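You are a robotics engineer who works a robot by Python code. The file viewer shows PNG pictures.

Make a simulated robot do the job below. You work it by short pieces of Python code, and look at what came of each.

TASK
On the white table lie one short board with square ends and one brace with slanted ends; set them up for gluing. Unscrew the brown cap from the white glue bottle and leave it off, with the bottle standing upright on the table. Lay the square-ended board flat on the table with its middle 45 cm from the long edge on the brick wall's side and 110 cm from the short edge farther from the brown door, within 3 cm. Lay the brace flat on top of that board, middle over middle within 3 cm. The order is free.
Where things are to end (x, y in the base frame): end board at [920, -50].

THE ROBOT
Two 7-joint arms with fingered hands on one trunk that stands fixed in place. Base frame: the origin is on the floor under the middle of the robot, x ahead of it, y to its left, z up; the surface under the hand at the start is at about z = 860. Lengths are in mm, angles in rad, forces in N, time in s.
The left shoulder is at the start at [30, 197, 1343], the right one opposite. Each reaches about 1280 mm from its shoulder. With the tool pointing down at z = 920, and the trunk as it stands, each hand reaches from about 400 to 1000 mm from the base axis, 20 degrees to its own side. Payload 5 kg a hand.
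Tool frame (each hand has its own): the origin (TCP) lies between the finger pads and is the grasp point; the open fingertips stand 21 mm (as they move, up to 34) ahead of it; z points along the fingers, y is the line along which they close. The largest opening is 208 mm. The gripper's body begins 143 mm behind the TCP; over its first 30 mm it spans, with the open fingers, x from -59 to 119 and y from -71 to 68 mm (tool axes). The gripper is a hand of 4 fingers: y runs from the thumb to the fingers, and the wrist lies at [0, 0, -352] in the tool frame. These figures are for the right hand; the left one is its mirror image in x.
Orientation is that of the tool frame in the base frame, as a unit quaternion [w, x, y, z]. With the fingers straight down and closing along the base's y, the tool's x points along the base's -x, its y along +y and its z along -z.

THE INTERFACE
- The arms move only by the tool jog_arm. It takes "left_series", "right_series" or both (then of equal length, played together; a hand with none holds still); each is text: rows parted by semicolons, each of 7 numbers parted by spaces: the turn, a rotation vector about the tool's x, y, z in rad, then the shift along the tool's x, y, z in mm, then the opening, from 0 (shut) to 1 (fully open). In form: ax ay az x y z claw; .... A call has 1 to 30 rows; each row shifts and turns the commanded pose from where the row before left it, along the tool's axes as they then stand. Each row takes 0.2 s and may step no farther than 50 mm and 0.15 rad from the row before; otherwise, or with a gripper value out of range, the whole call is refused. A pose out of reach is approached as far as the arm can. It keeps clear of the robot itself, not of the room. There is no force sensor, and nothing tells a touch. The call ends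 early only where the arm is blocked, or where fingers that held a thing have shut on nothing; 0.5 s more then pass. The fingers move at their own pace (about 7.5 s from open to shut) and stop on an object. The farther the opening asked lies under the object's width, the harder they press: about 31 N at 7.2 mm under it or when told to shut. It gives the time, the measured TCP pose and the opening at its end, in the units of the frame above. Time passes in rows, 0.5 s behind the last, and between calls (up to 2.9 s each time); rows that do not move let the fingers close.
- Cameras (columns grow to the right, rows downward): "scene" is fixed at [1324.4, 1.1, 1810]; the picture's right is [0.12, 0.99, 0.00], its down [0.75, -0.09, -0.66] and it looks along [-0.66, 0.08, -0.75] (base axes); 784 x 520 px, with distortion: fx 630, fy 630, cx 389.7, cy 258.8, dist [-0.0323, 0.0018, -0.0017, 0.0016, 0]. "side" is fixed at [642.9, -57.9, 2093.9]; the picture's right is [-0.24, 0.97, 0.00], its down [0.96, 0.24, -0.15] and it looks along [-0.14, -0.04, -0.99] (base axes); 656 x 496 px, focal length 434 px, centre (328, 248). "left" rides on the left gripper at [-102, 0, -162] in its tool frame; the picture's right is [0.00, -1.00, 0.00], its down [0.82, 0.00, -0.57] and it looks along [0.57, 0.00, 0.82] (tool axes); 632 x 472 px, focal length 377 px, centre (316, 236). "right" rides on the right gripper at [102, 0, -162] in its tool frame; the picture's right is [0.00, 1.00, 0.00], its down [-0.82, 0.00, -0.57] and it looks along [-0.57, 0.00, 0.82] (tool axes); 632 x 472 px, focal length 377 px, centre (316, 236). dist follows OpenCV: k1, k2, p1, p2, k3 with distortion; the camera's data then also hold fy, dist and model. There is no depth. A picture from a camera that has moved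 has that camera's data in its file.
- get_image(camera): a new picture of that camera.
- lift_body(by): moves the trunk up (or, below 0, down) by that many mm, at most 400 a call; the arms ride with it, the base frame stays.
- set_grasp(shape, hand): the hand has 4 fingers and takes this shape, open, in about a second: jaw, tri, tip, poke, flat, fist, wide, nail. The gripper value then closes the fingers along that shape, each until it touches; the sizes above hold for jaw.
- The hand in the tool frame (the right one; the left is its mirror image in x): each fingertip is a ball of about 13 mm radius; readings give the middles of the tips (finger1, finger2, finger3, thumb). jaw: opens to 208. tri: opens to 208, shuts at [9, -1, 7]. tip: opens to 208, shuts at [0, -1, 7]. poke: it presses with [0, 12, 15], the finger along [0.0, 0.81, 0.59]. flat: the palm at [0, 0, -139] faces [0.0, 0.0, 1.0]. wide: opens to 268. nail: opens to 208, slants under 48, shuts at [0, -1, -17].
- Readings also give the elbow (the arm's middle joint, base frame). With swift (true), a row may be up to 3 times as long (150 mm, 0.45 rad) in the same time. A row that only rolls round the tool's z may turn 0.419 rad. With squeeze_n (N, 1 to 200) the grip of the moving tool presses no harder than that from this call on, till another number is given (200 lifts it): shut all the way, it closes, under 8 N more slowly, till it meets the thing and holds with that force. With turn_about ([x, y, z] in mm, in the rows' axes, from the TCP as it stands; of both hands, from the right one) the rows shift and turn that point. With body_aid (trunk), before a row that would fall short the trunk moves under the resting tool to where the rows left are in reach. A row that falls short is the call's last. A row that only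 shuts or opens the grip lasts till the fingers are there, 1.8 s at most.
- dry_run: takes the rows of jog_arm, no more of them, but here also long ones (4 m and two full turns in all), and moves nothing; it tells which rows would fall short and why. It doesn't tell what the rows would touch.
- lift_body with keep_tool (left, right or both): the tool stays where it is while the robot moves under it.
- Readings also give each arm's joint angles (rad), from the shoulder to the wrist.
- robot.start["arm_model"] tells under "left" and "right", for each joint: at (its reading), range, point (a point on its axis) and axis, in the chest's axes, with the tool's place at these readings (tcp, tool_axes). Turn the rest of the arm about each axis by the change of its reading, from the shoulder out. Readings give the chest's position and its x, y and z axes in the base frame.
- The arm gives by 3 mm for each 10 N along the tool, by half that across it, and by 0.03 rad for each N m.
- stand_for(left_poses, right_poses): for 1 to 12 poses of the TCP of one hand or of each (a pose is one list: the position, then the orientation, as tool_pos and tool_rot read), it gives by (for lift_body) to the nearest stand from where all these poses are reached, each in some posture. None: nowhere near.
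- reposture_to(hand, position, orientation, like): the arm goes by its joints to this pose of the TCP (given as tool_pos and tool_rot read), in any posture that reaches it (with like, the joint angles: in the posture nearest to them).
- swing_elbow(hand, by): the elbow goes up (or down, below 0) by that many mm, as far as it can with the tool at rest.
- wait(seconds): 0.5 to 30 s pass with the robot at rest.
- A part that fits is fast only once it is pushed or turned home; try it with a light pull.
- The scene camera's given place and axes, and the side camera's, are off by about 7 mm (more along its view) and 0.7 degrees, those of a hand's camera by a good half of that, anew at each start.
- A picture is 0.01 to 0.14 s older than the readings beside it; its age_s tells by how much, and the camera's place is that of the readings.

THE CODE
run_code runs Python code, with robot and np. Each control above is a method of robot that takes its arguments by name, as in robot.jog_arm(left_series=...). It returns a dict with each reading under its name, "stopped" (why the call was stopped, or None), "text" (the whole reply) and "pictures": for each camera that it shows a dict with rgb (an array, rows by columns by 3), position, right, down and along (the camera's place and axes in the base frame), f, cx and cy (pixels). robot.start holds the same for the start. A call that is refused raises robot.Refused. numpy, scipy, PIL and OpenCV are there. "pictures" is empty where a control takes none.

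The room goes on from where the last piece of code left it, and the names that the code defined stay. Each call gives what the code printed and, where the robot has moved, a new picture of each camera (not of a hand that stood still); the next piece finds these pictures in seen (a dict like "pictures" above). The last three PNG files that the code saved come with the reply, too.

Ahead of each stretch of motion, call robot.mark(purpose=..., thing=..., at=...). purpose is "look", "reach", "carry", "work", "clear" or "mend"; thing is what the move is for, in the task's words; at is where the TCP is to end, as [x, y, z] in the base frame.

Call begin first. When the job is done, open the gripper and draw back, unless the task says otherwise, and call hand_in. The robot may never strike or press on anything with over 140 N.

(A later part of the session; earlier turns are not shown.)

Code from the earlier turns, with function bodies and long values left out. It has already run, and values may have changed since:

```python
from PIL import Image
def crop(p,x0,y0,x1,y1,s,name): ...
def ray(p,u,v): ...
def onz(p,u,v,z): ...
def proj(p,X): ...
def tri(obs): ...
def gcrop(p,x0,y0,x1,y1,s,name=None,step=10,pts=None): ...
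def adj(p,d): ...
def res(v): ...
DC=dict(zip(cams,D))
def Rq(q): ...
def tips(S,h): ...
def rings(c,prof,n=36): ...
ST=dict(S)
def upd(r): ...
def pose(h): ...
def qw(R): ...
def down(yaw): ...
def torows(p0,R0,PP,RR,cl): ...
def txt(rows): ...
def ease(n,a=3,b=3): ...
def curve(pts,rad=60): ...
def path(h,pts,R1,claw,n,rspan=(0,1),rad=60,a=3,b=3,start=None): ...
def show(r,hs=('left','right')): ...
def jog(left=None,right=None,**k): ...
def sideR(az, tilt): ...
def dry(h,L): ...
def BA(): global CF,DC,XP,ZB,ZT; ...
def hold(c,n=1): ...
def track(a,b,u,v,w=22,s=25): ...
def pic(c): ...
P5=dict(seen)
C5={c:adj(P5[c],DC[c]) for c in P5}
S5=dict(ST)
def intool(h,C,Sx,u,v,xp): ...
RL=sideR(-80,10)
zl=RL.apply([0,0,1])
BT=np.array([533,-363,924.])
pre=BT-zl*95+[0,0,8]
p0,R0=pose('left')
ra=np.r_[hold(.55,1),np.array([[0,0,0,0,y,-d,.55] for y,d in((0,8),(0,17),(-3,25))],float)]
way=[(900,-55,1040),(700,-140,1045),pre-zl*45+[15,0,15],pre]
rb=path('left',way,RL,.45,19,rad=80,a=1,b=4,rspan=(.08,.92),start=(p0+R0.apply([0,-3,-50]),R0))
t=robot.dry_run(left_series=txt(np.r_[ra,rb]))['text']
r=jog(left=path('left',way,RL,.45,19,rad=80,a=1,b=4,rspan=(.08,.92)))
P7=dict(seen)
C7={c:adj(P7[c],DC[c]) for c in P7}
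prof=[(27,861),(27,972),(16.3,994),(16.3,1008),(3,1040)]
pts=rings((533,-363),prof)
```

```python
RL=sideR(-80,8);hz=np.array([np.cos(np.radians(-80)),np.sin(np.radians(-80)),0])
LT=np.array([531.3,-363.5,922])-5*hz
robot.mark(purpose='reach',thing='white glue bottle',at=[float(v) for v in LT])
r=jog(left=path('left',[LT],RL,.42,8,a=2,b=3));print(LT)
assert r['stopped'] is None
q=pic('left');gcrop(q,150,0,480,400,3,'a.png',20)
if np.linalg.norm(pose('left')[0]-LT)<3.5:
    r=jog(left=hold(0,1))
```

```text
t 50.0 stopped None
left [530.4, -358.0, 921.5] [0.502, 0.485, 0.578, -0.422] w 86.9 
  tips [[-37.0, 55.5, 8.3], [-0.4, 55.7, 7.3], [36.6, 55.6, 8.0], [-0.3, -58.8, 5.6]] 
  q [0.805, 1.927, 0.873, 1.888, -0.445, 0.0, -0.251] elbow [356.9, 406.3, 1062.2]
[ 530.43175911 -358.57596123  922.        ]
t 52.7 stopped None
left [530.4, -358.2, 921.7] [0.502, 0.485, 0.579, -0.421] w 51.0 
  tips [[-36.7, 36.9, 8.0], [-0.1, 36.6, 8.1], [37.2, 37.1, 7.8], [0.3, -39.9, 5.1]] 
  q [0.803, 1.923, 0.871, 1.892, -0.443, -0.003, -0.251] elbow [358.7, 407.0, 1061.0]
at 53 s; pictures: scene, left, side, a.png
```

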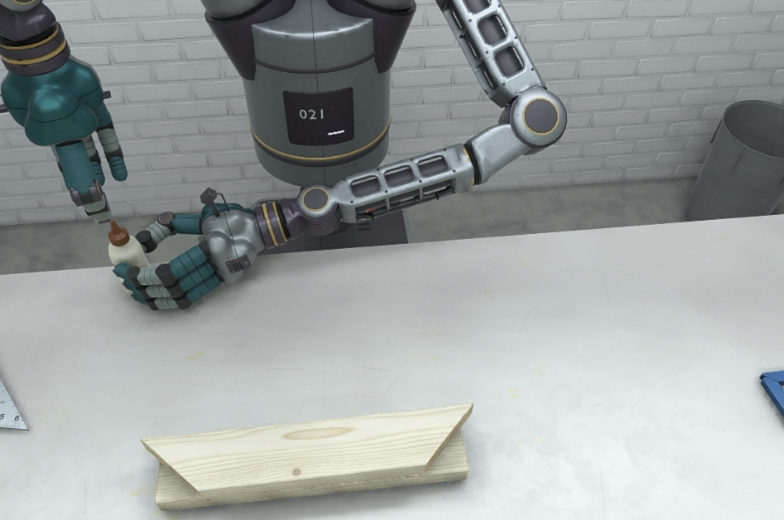

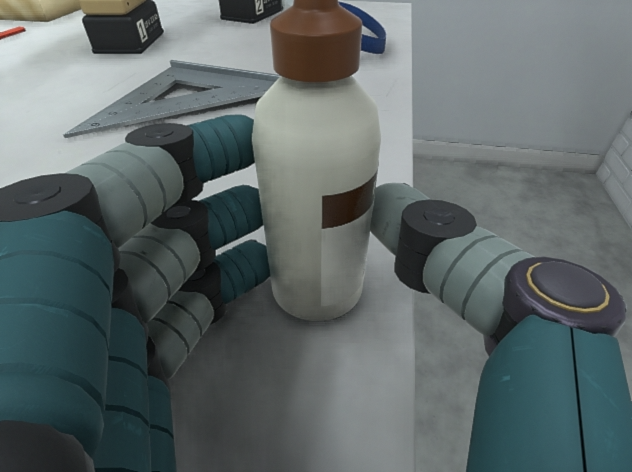

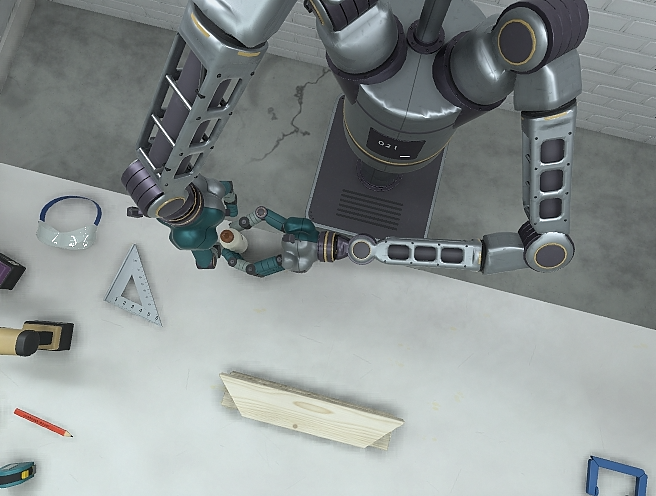

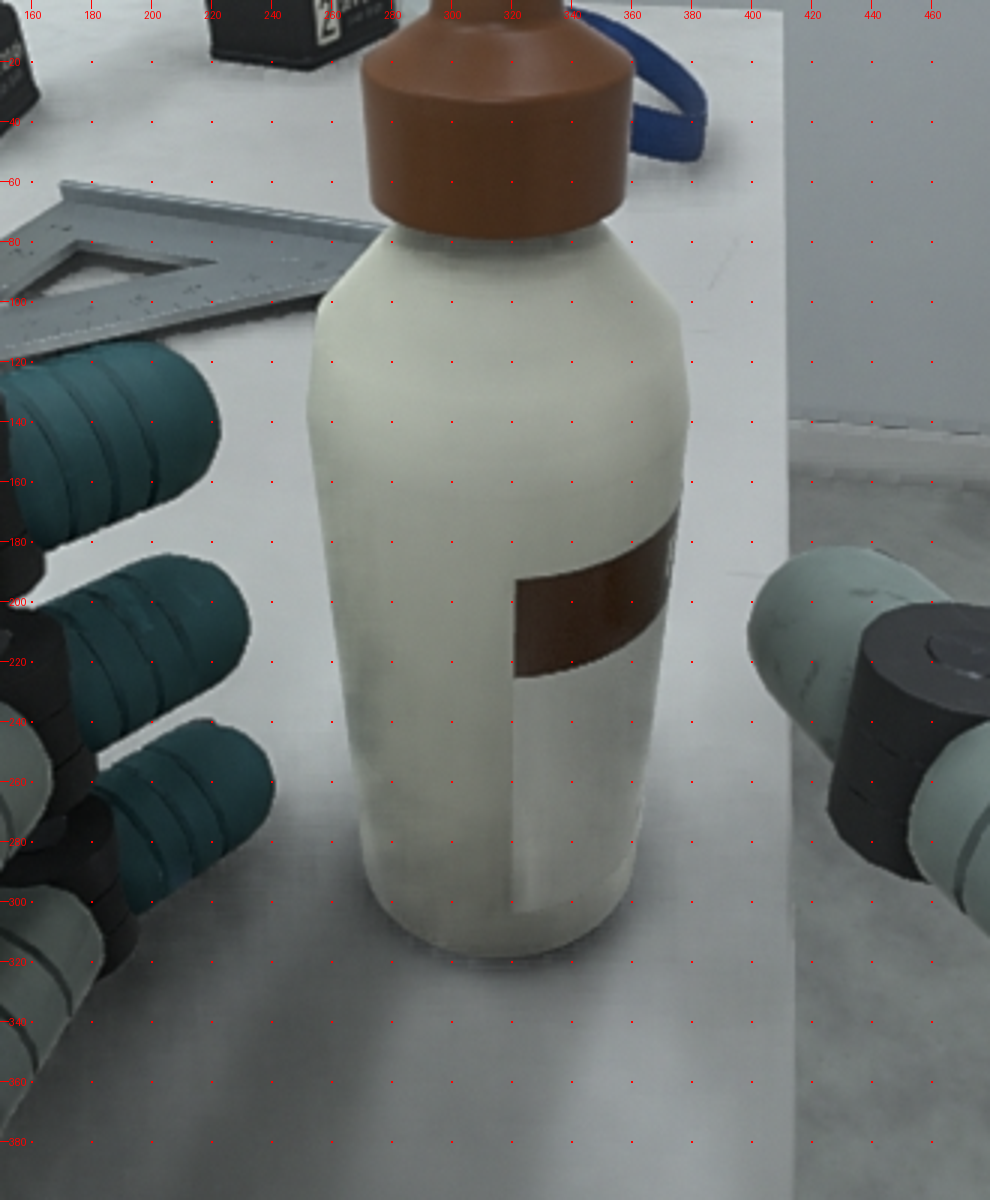

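```python
P8=dict(seen);P8['right']=pic('right');C8={c:adj(P8[c],DC[c]) for c in P8}
print(track(P5['right'],P8['right'],314,135,24),pose('right')[0],S5['right_tool_pos'])
CAP=np.array([530.3,-363.3,1007.5])
rr=path('right',[CAP],down(-190),.25,8,a=2,b=4,rspan=(0,.8))
test=np.r_[rr,np.array([[0,0,-.4,0,0,-.2,.25]]*16)]
print(robot.dry_run(right_series=txt(test))['text'])
robot.mark(purpose='reach',thing='brown cap of the glue bottle',at=[float(v) for v in CAP])
r=jog(right=rr);print([l for l in r['text'].split('\n') if 'allow' in l])
gcrop(pic('left'),120,0,520,200,3,'a.png',20)
```

```text
(np.float64(0.1), np.float64(3.4), 0.83) [ 531.3 -364.7 1108.3] [530.1, -362.7, 1109.4]
every row is in reach
right fingertips at the last pose, as now bent (base frame): [[486.0, -396.0, 1002.0], [488.0, -359.0, 1002.0], [490.0, -322.0, 1002.0], [574.0, -364.0, 1005.0]]
t 55.3 stopped None
right [530.6, -362.7, 1008.3] [0.003, -0.641, 0.768, 0.002] w 51.5 
  tips [[37.0, 38.6, 7.7], [-0.6, 39.2, 7.9], [-36.8, 39.1, 7.4], [0.8, -41.1, 6.0]] 
  q [-0.599, 0.764, -1.147, 2.131, 0.684, 0.595, 2.391] elbow [339.1, -160.3, 1713.1]
["right joints allow a turn about the tool's z of: [1.047, -6.283]"]
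at 55 s; pictures: scene, right, side, a.png
```

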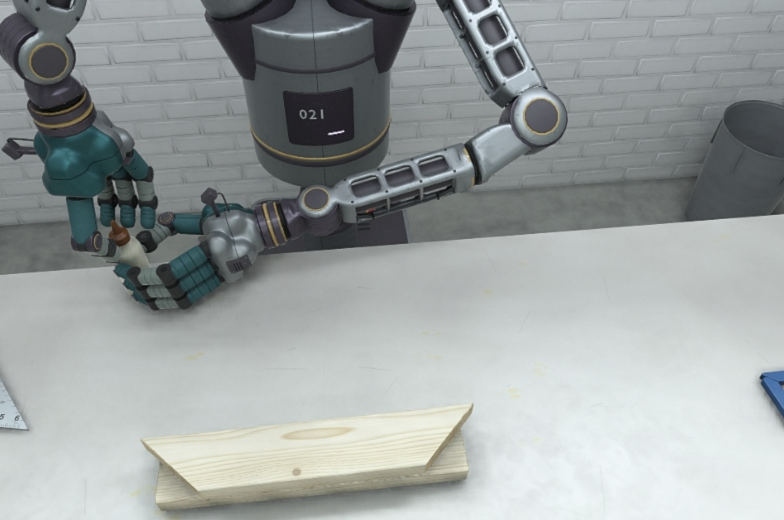

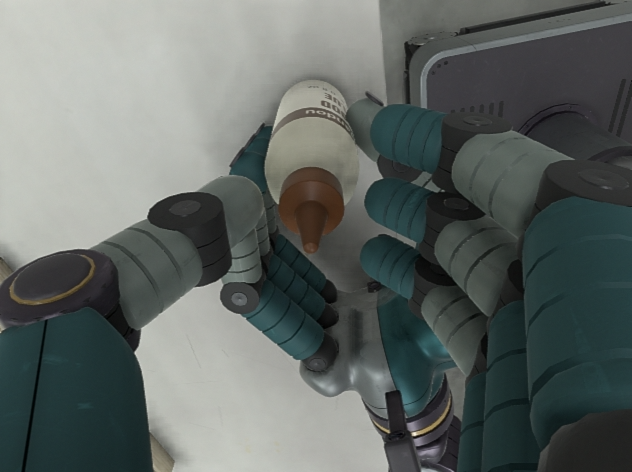

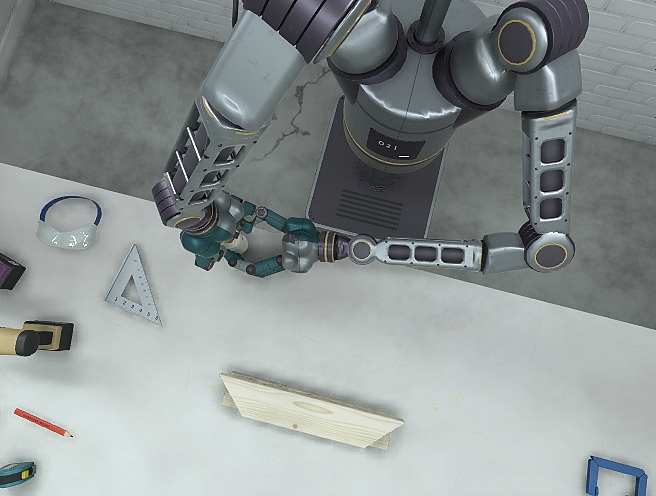

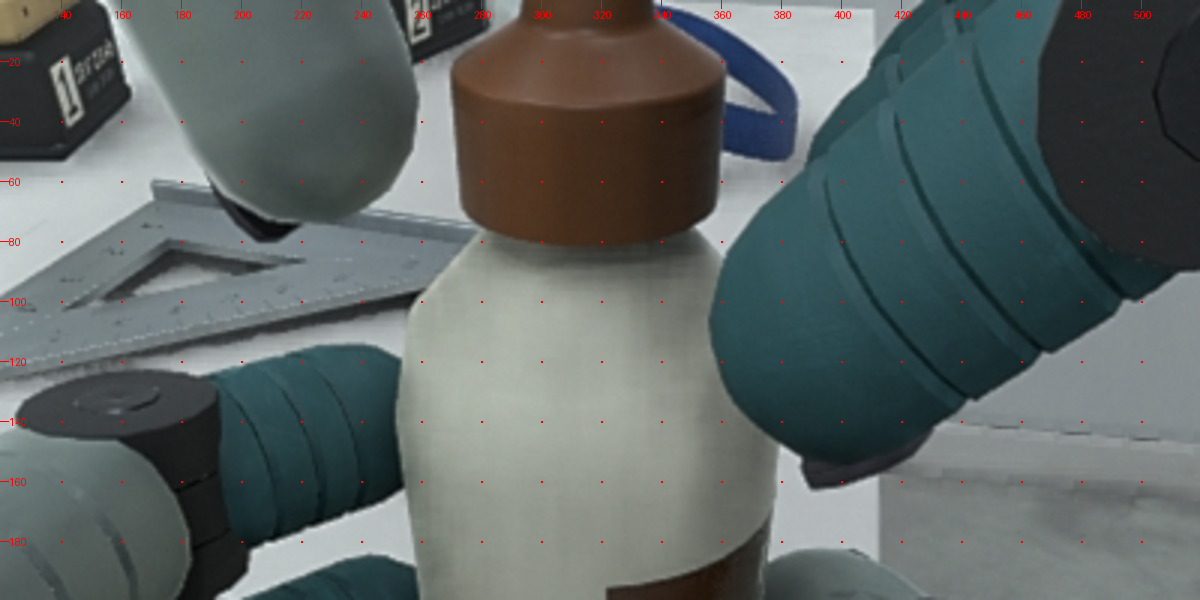

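```python
P9=dict(seen);P9['left']=pic('left');C9={c:adj(P9[c],DC[c]) for c in P9};S9=dict(ST)
p0,R0=pose('right')
T=tips(ST,'right')
pts=np.r_[rings(p0[:2],[(16.3,993.3),(16.3,1007.7),(3,1040)]),T]
gcrop(P9['right'],190,140,430,280,6,'a.png',10,proj(P9['right'],pts))
gcrop(P9['left'],150,0,480,170,4,'b.png',20,proj(C9['left'],pts))
```

```text
at 55 s; pictures: a.png, b.png
```

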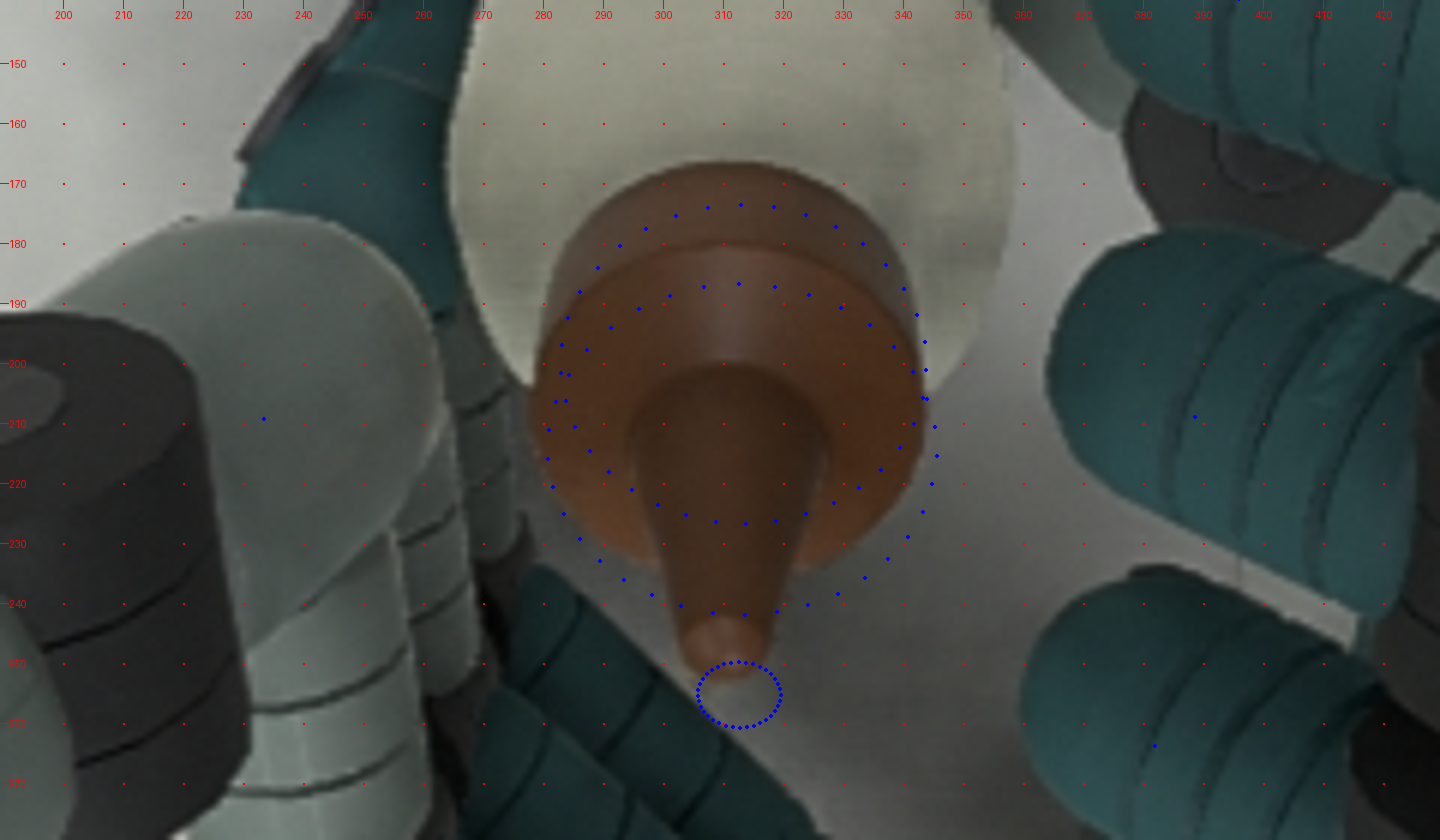

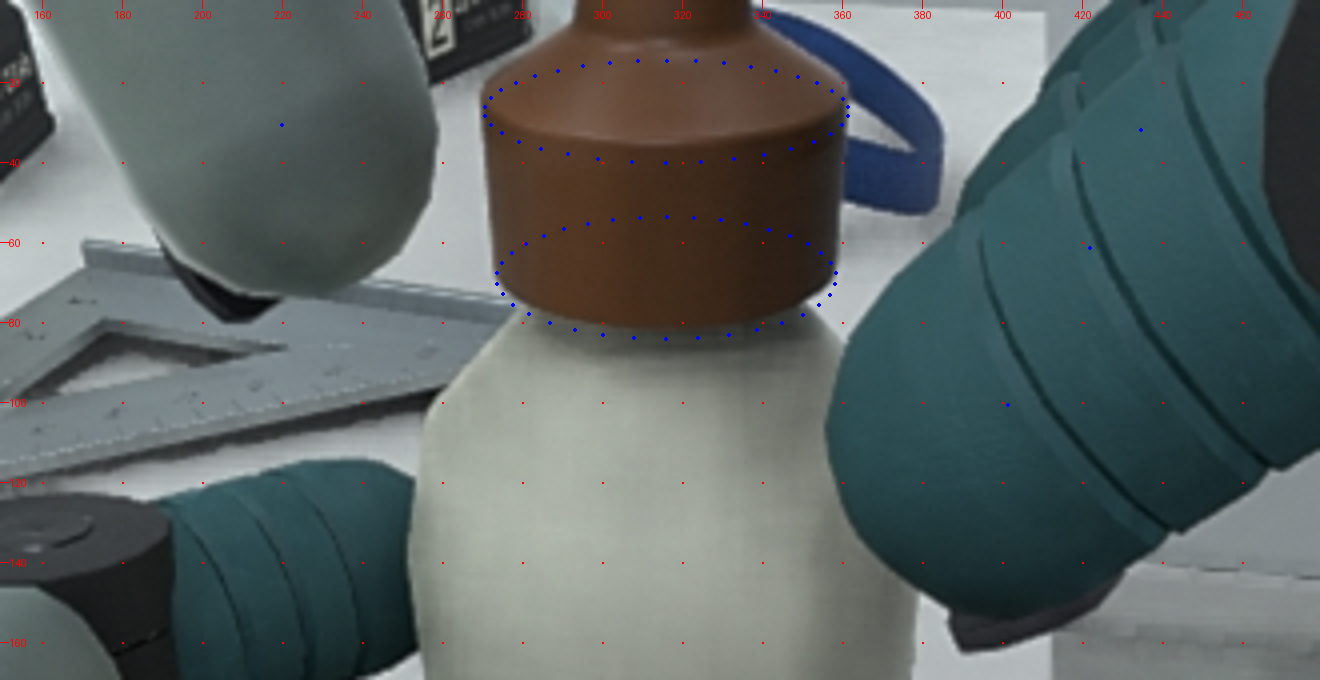

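```python
r=jog(right=np.array([[0,0,0,.3,-.8,.3,0],[0,0,0,0,0,0,0]],float))
P10={c:pic(c) for c in('left','right')}
gcrop(P10['left'],120,0,520,260,3,'a.png',20)
gcrop(P10['right'],190,70,430,300,4,'b.png',10)
```

```text
t 58.2 stopped None
right [531.9, -361.4, 1008.7] [0.001, -0.641, 0.768, 0.003] w 15.8 
  tips [[36.7, -1.8, 2.9], [0.4, 31.3, 9.5], [-36.9, -2.2, 2.7], [0.0, -23.9, 5.2]] 
  q [-0.597, 0.768, -1.147, 2.124, 0.681, 0.604, 2.393] elbow [339.0, -157.5, 1709.9]
at 58 s; pictures: scene, right, left, side, a.png, b.png
```

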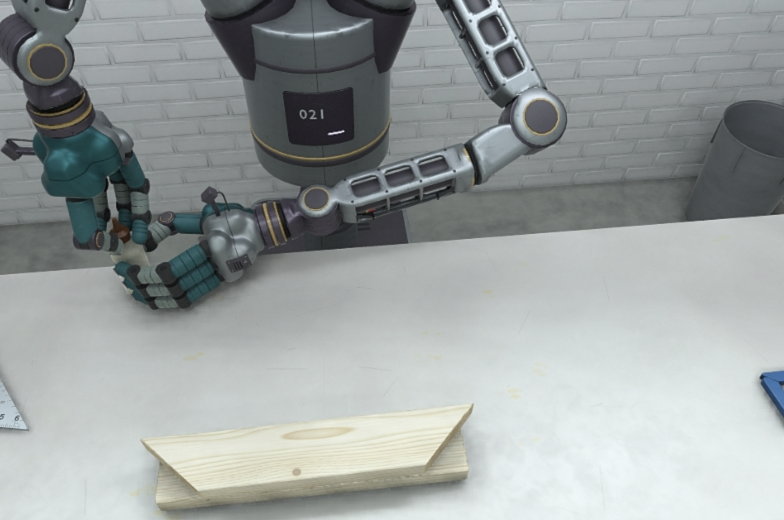

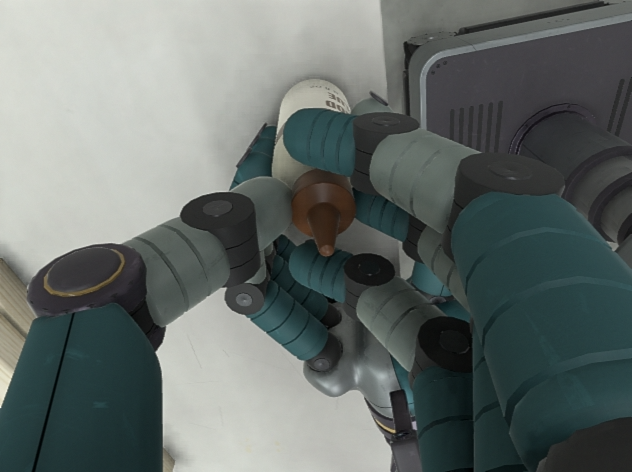

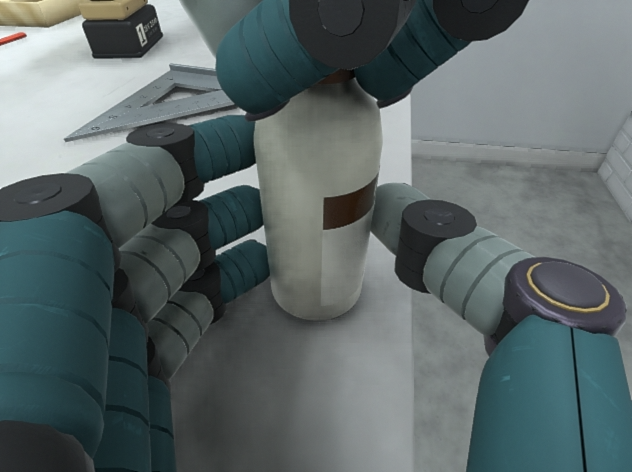

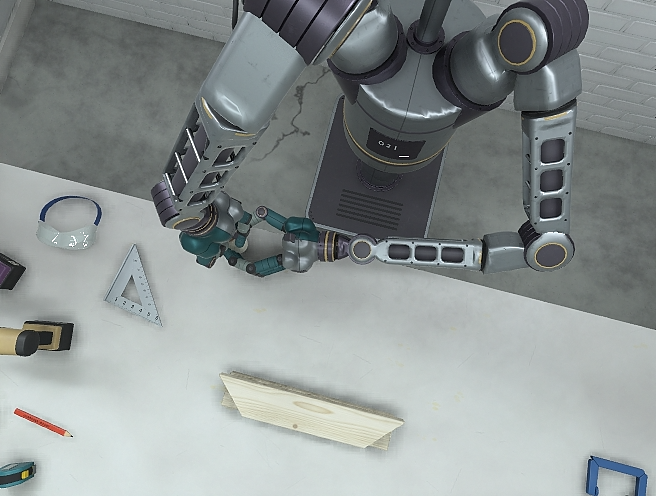

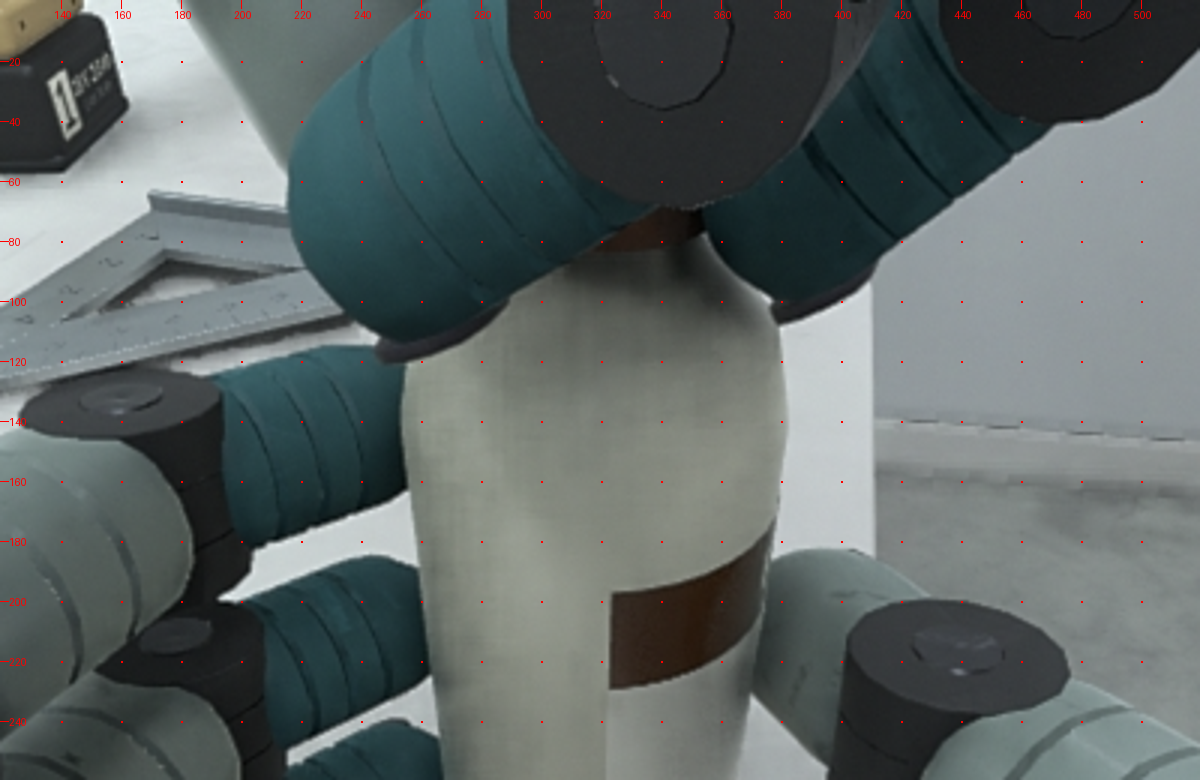

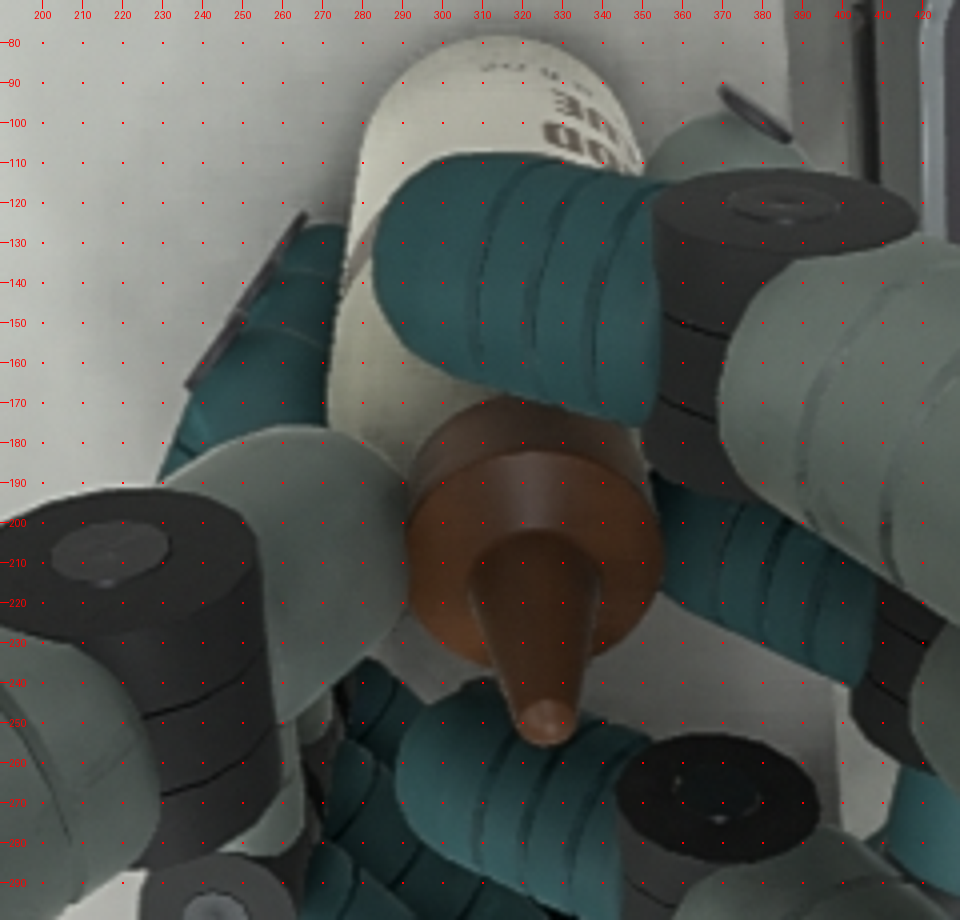

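```python
robot.mark(purpose='work',thing='brown cap of the glue bottle',at=[531,-363,1012])
r=jog(right=np.array([[0,0,0,0,-2.5,0,0],[0,0,0,0,-2.5,0,0]],float));show(r,['left'])
P11={c:pic(c) for c in('left','right')}
print('cap',track(P10['right'],P11['right'],324,225,22),'label',track(P9['left'],P10['left'],335,210,20),track(P9['left'],P11['left'],335,210,20))
```

```text
t 59.1 stopped None
right [535.0, -361.9, 1007.5] [0.001, -0.641, 0.768, 0.003] w 12.0 
  tips [[37.1, -3.2, 3.3], [0.0, 31.4, 9.2], [-36.9, -3.7, 3.7], [-0.1, -23.1, 3.8]] 
  q [-0.595, 0.777, -1.147, 2.112, 0.679, 0.614, 2.398] elbow [340.1, -154.5, 1707.8]
t 59.1 stopped None
left [530.1, -357.3, 921.5] [0.504, 0.486, 0.576, -0.421] w 51.0 
  tips [[-37.4, 36.7, 6.9], [-0.1, 36.6, 8.1], [37.2, 37.1, 7.8], [0.3, -39.9, 5.1]] 
  q [0.806, 1.927, 0.873, 1.89, -0.449, 0.0, -0.255] elbow [358.1, 407.8, 1060.8]
cap (np.float64(1.6), np.float64(-0.6), 0.91) label (np.float64(1.4), np.float64(1.4), 0.98) (np.float64(0.8), np.float64(1.2), 0.99)
at 59 s; pictures: scene, right, side
```

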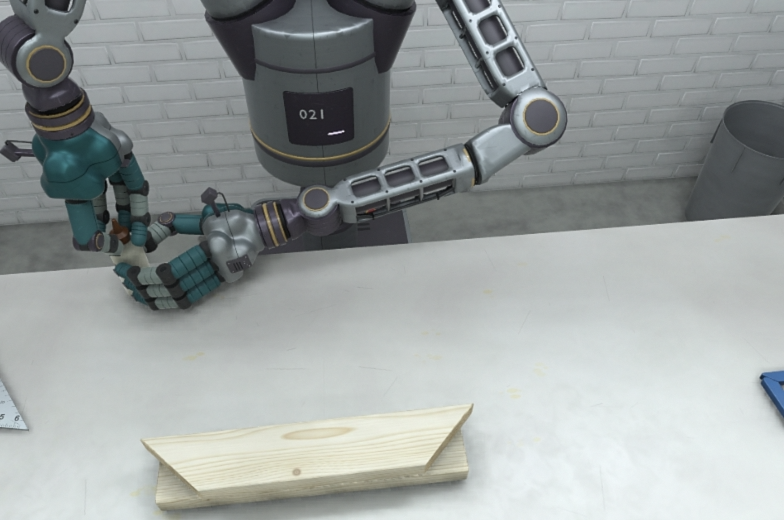

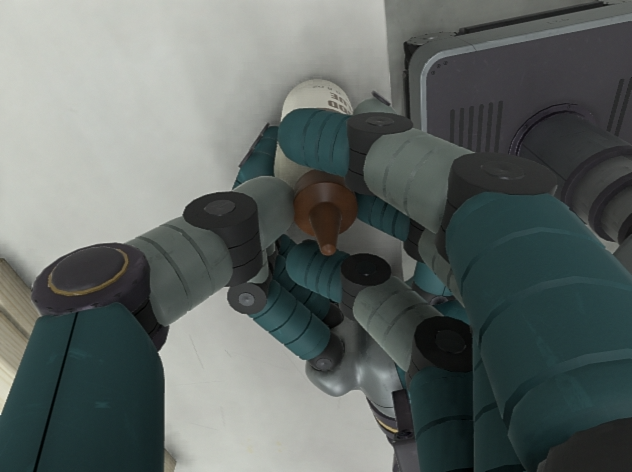

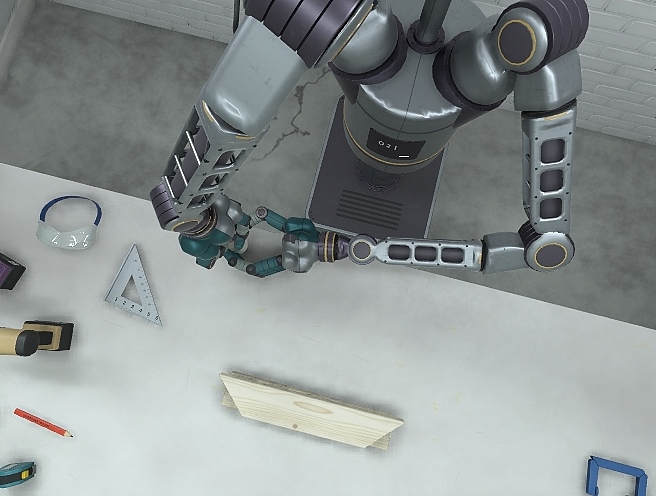

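```python
def spin(angs,pitch=3.2): return np.array([[0,0,-a,0,0,-a*pitch/6.283,0] for a in angs],float)
r=jog(right=spin([.05,.1]+[.145]*10),turn_about=[0,5.7,0]);show(r,['left'])
P12={c:pic(c) for c in('left','right')}
print('cap',track(P11['right'],P12['right'],325,225,22),'label',track(P11['left'],P12['left'],335,210,20))
gcrop(P12['left'],120,0,520,260,3,'a.png',20)
a=gcrop(P11['right'],270,150,380,270,6);b=gcrop(P12['right'],270,150,380,270,6)
Image.fromarray(np.hstack([np.array(a),np.array(b)])).save('b.png')
```

```text
t 62.0 stopped None
right [532.1, -357.5, 1010.4] [0.001, 0.997, -0.073, -0.002] w 11.0 
  tips [[37.0, -4.4, 3.4], [-0.2, 32.4, 9.6], [-36.8, -3.8, 2.2], [0.3, -22.8, 5.1]] 
  q [-0.391, 0.564, -0.813, 2.129, 0.138, 0.49, 1.285] elbow [300.7, -259.1, 1735.1]
t 62.0 stopped None
left [530.1, -357.1, 921.0] [0.502, 0.486, 0.579, -0.42] w 49.7 
  tips [[-37.3, 35.9, 9.0], [0.6, 35.6, 6.9], [37.7, 35.6, 8.3], [0.3, -39.9, 5.1]] 
  q [0.801, 1.918, 0.869, 1.895, -0.443, -0.009, -0.25] elbow [358.5, 406.1, 1064.0]
cap (np.float64(-0.4), np.float64(0.8), 0.76) label (np.float64(1.6), np.float64(-1.2), 0.99)
at 62 s; pictures: scene, right, side, a.png, b.png
```

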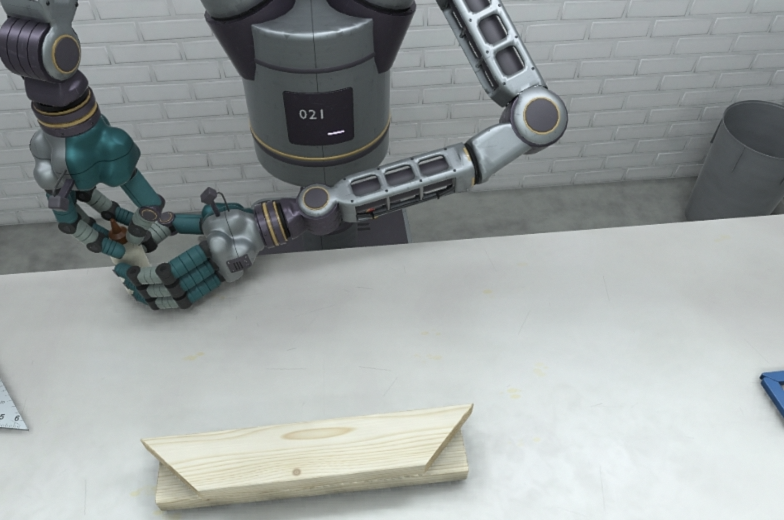

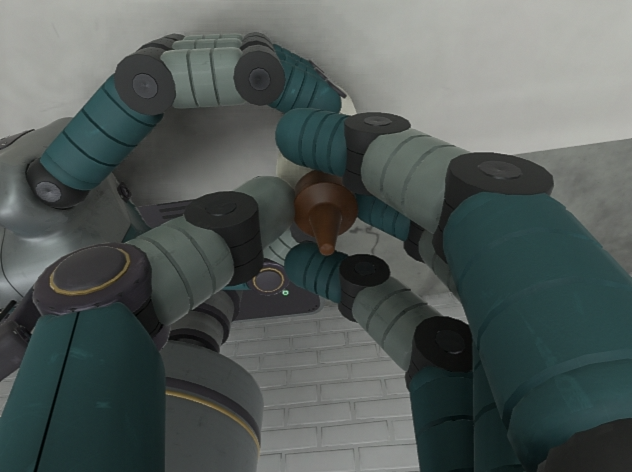

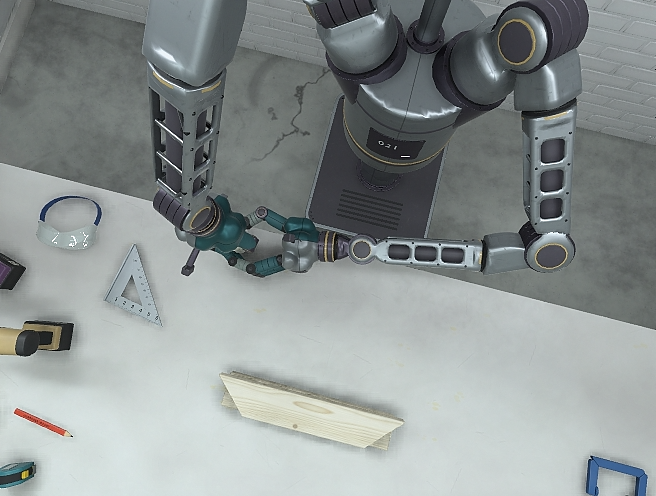

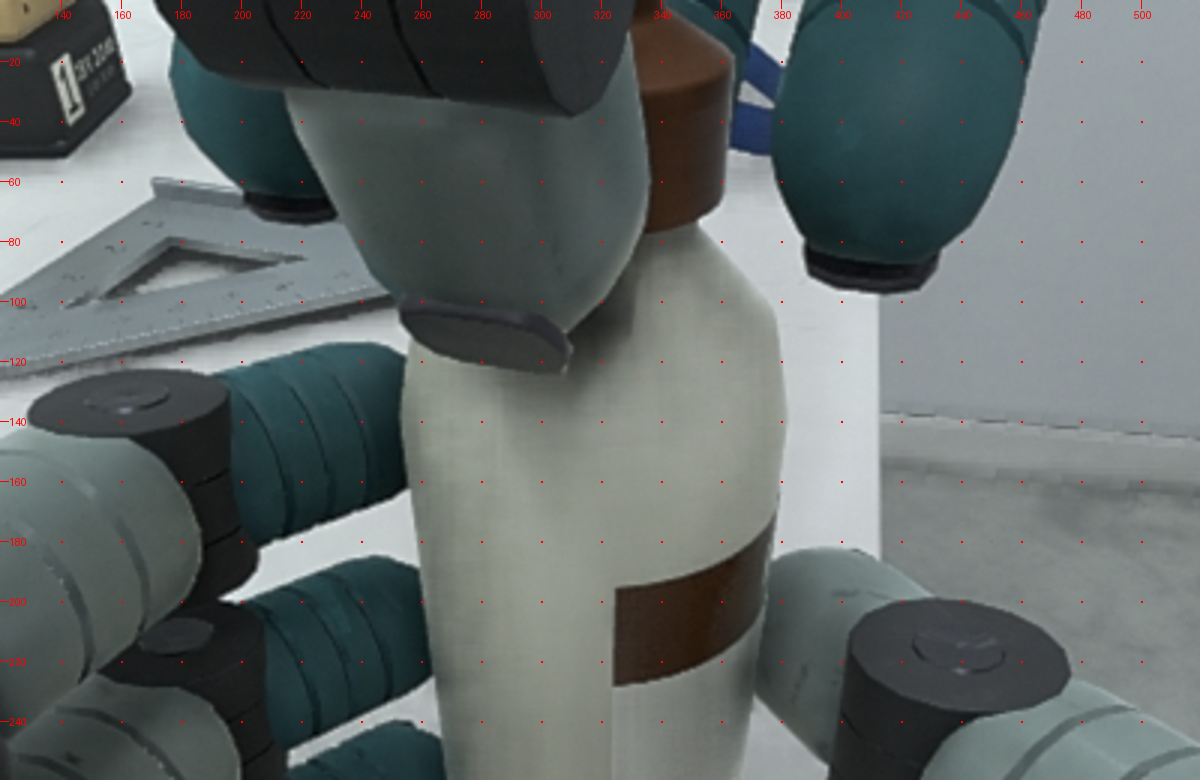

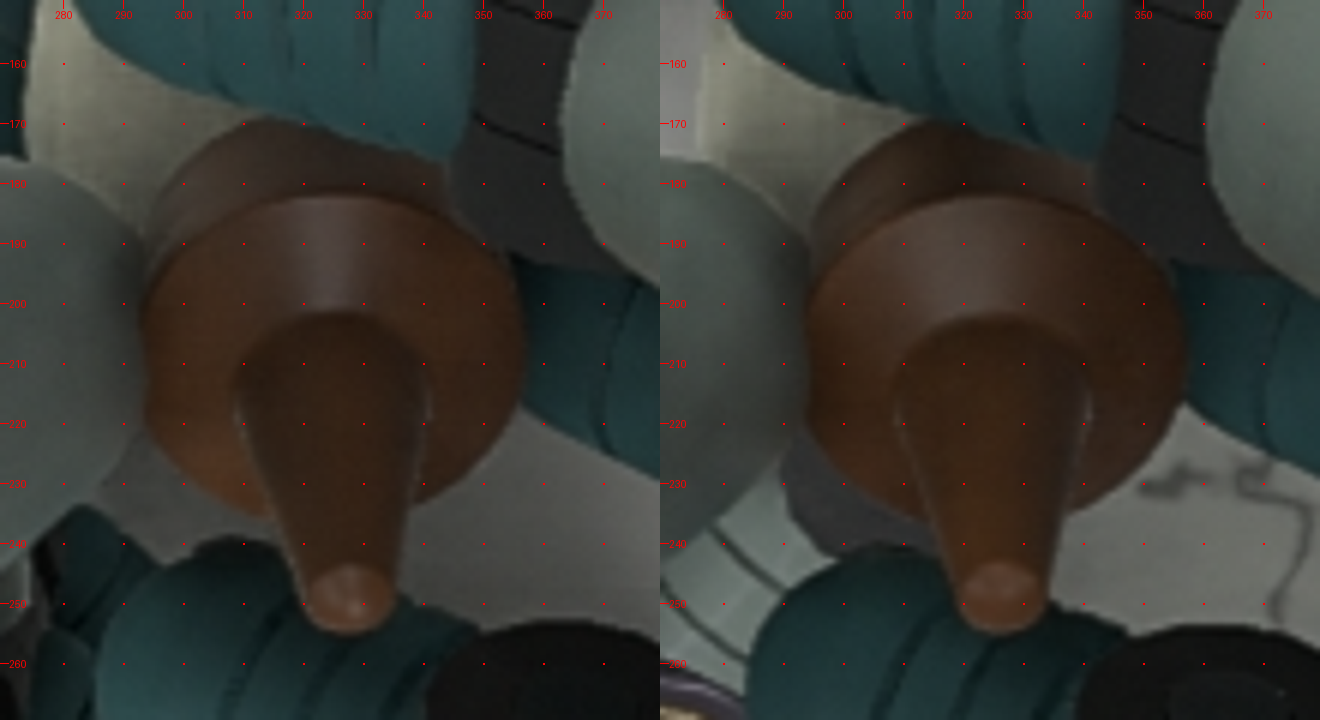

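```python
r=jog(right=spin([.1]+[.148]*21+[.1]),turn_about=[0,5.7,0]);show(r,['left']);print([l for l in r['text'].split('\n') if 'allow' in l])
P13={c:pic(c) for c in('left','right')}
print('cap',track(P11['right'],P13['right'],325,225,22),'label',track(P11['left'],P13['left'],335,210,20))
Image.fromarray(np.hstack([np.array(gcrop(p['left'],240,0,400,240,3)) for p in(P9,P12,P13)])).save('a.png')
```

```text
t 66.9 stopped None
right [530.8, -367.4, 1012.4] [-0.001, -0.012, 1.0, 0.002] w 10.6 
  tips [[37.0, -4.4, 3.4], [0.4, 30.8, 10.4], [-36.6, -5.6, 2.8], [0.3, -22.8, 5.1]] 
  q [0.305, 0.415, 0.009, 2.119, -0.623, 0.595, -1.372] elbow [250.2, -405.3, 1713.0]
t 66.9 stopped None
left [530.1, -357.8, 921.2] [0.502, 0.485, 0.579, -0.421] w 49.3 
  tips [[-37.5, 36.5, 8.2], [0.8, 36.5, 8.1], [37.7, 35.6, 8.3], [0.3, -39.9, 5.1]] 
  q [0.803, 1.922, 0.871, 1.892, -0.442, -0.003, -0.25] elbow [358.2, 405.4, 1063.3]
["right joints allow a turn about the tool's z of: [5.934, -1.92]"]
cap (np.float64(0.8), np.float64(2.4), 0.61) label (np.float64(1.4), np.float64(-0.8), 0.98)
at 67 s; pictures: scene, right, side, a.png
```

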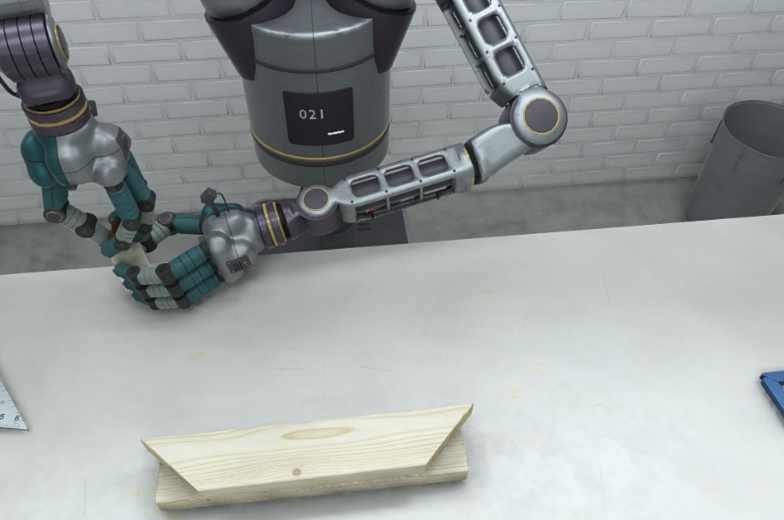

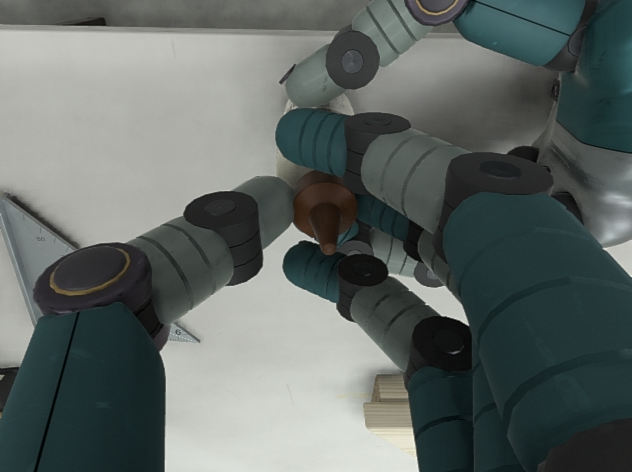

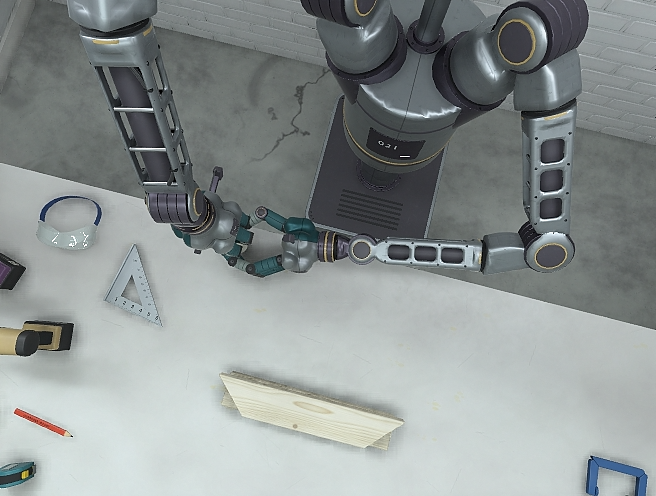

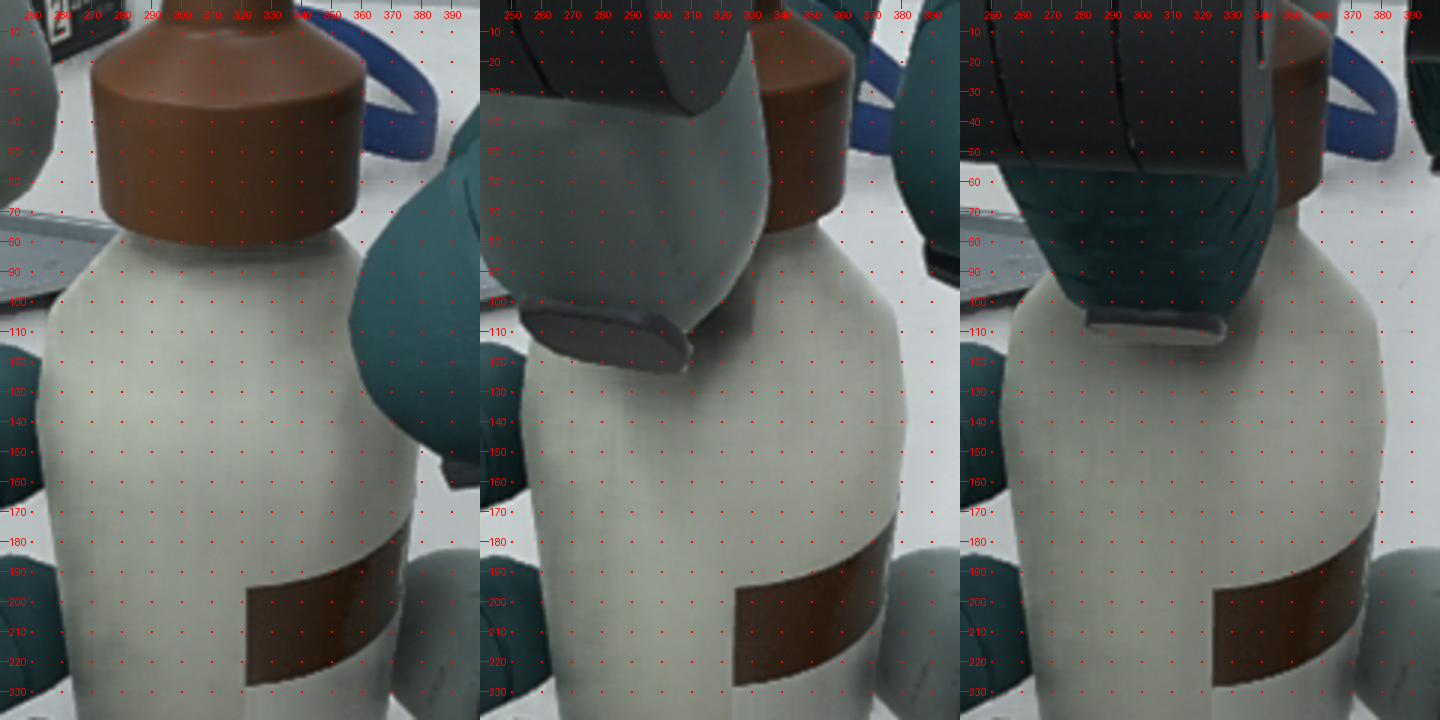

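```python
r=jog(right=spin([.1]+[.145]*10+[.08],pitch=5),turn_about=[0,5.7,0]);show(r,['left']);print([l for l in r['text'].split('\n') if 'allow' in l])
P14={c:pic(c) for c in('left','right','scene')}
assert r['stopped'] is None
r=jog(right=np.array([[0,0,0,0,0,-1.5,0]]*3,float));show(r,['left'])
P15={c:pic(c) for c in('left','right','scene')}
print('cap',track(P14['right'],P15['right'],325,225,22),'label',track(P11['left'],P14['left'],335,210,20),track(P11['left'],P15['left'],335,210,20))
Image.fromarray(np.hstack([np.array(gcrop(p['left'],240,0,400,240,3)) for p in(P13,P14,P15)])).save('a.png')
```

```text
t 69.8 stopped None
right [535.1, -362.2, 1014.2] [0.001, 0.735, -0.678, -0.002] w 8.1 
  tips [[36.7, -4.4, 2.4], [0.4, 30.8, 10.4], [-37.4, -6.0, 1.4], [0.2, -22.4, 6.0]] 
  q [0.576, 0.443, 0.349, 2.112, -0.82, 0.688, -2.822] elbow [240.2, -450.8, 1691.1]
t 69.8 stopped None
left [530.2, -357.5, 921.4] [0.501, 0.486, 0.579, -0.422] w 49.8 
  tips [[-37.5, 36.5, 8.2], [0.8, 36.5, 8.1], [37.7, 35.6, 8.3], [0.3, -39.9, 5.1]] 
  q [0.803, 1.92, 0.871, 1.894, -0.442, -0.003, -0.25] elbow [360.0, 405.4, 1062.8]
["right joints allow a turn about the tool's z of: [6.283, -0.349]"]
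t 70.5 stopped None
right [534.8, -362.1, 1016.6] [0.0, 0.734, -0.679, -0.003] w 8.1 
  tips [[36.7, -4.4, 2.4], [0.4, 30.8, 10.4], [-37.4, -6.0, 1.4], [0.2, -22.4, 6.0]] 
  q [0.576, 0.438, 0.353, 2.112, -0.812, 0.693, -2.824] elbow [239.8, -448.4, 1692.4]
t 70.5 stopped None
left [530.3, -357.5, 921.4] [0.501, 0.485, 0.58, -0.421] w 49.8 
  tips [[-37.5, 36.5, 8.2], [0.8, 36.5, 8.1], [37.7, 35.6, 8.3], [0.3, -39.9, 5.1]] 
  q [0.803, 1.92, 0.871, 1.894, -0.442, -0.003, -0.248] elbow [360.0, 405.4, 1062.8]
cap (np.float64(-0.1), np.float64(-0.1), 0.99) label (np.float64(1.2), np.float64(-0.1), 0.99) (np.float64(1.4), np.float64(-0.1), 0.99)
at 71 s; pictures: scene, right, side, a.png
```

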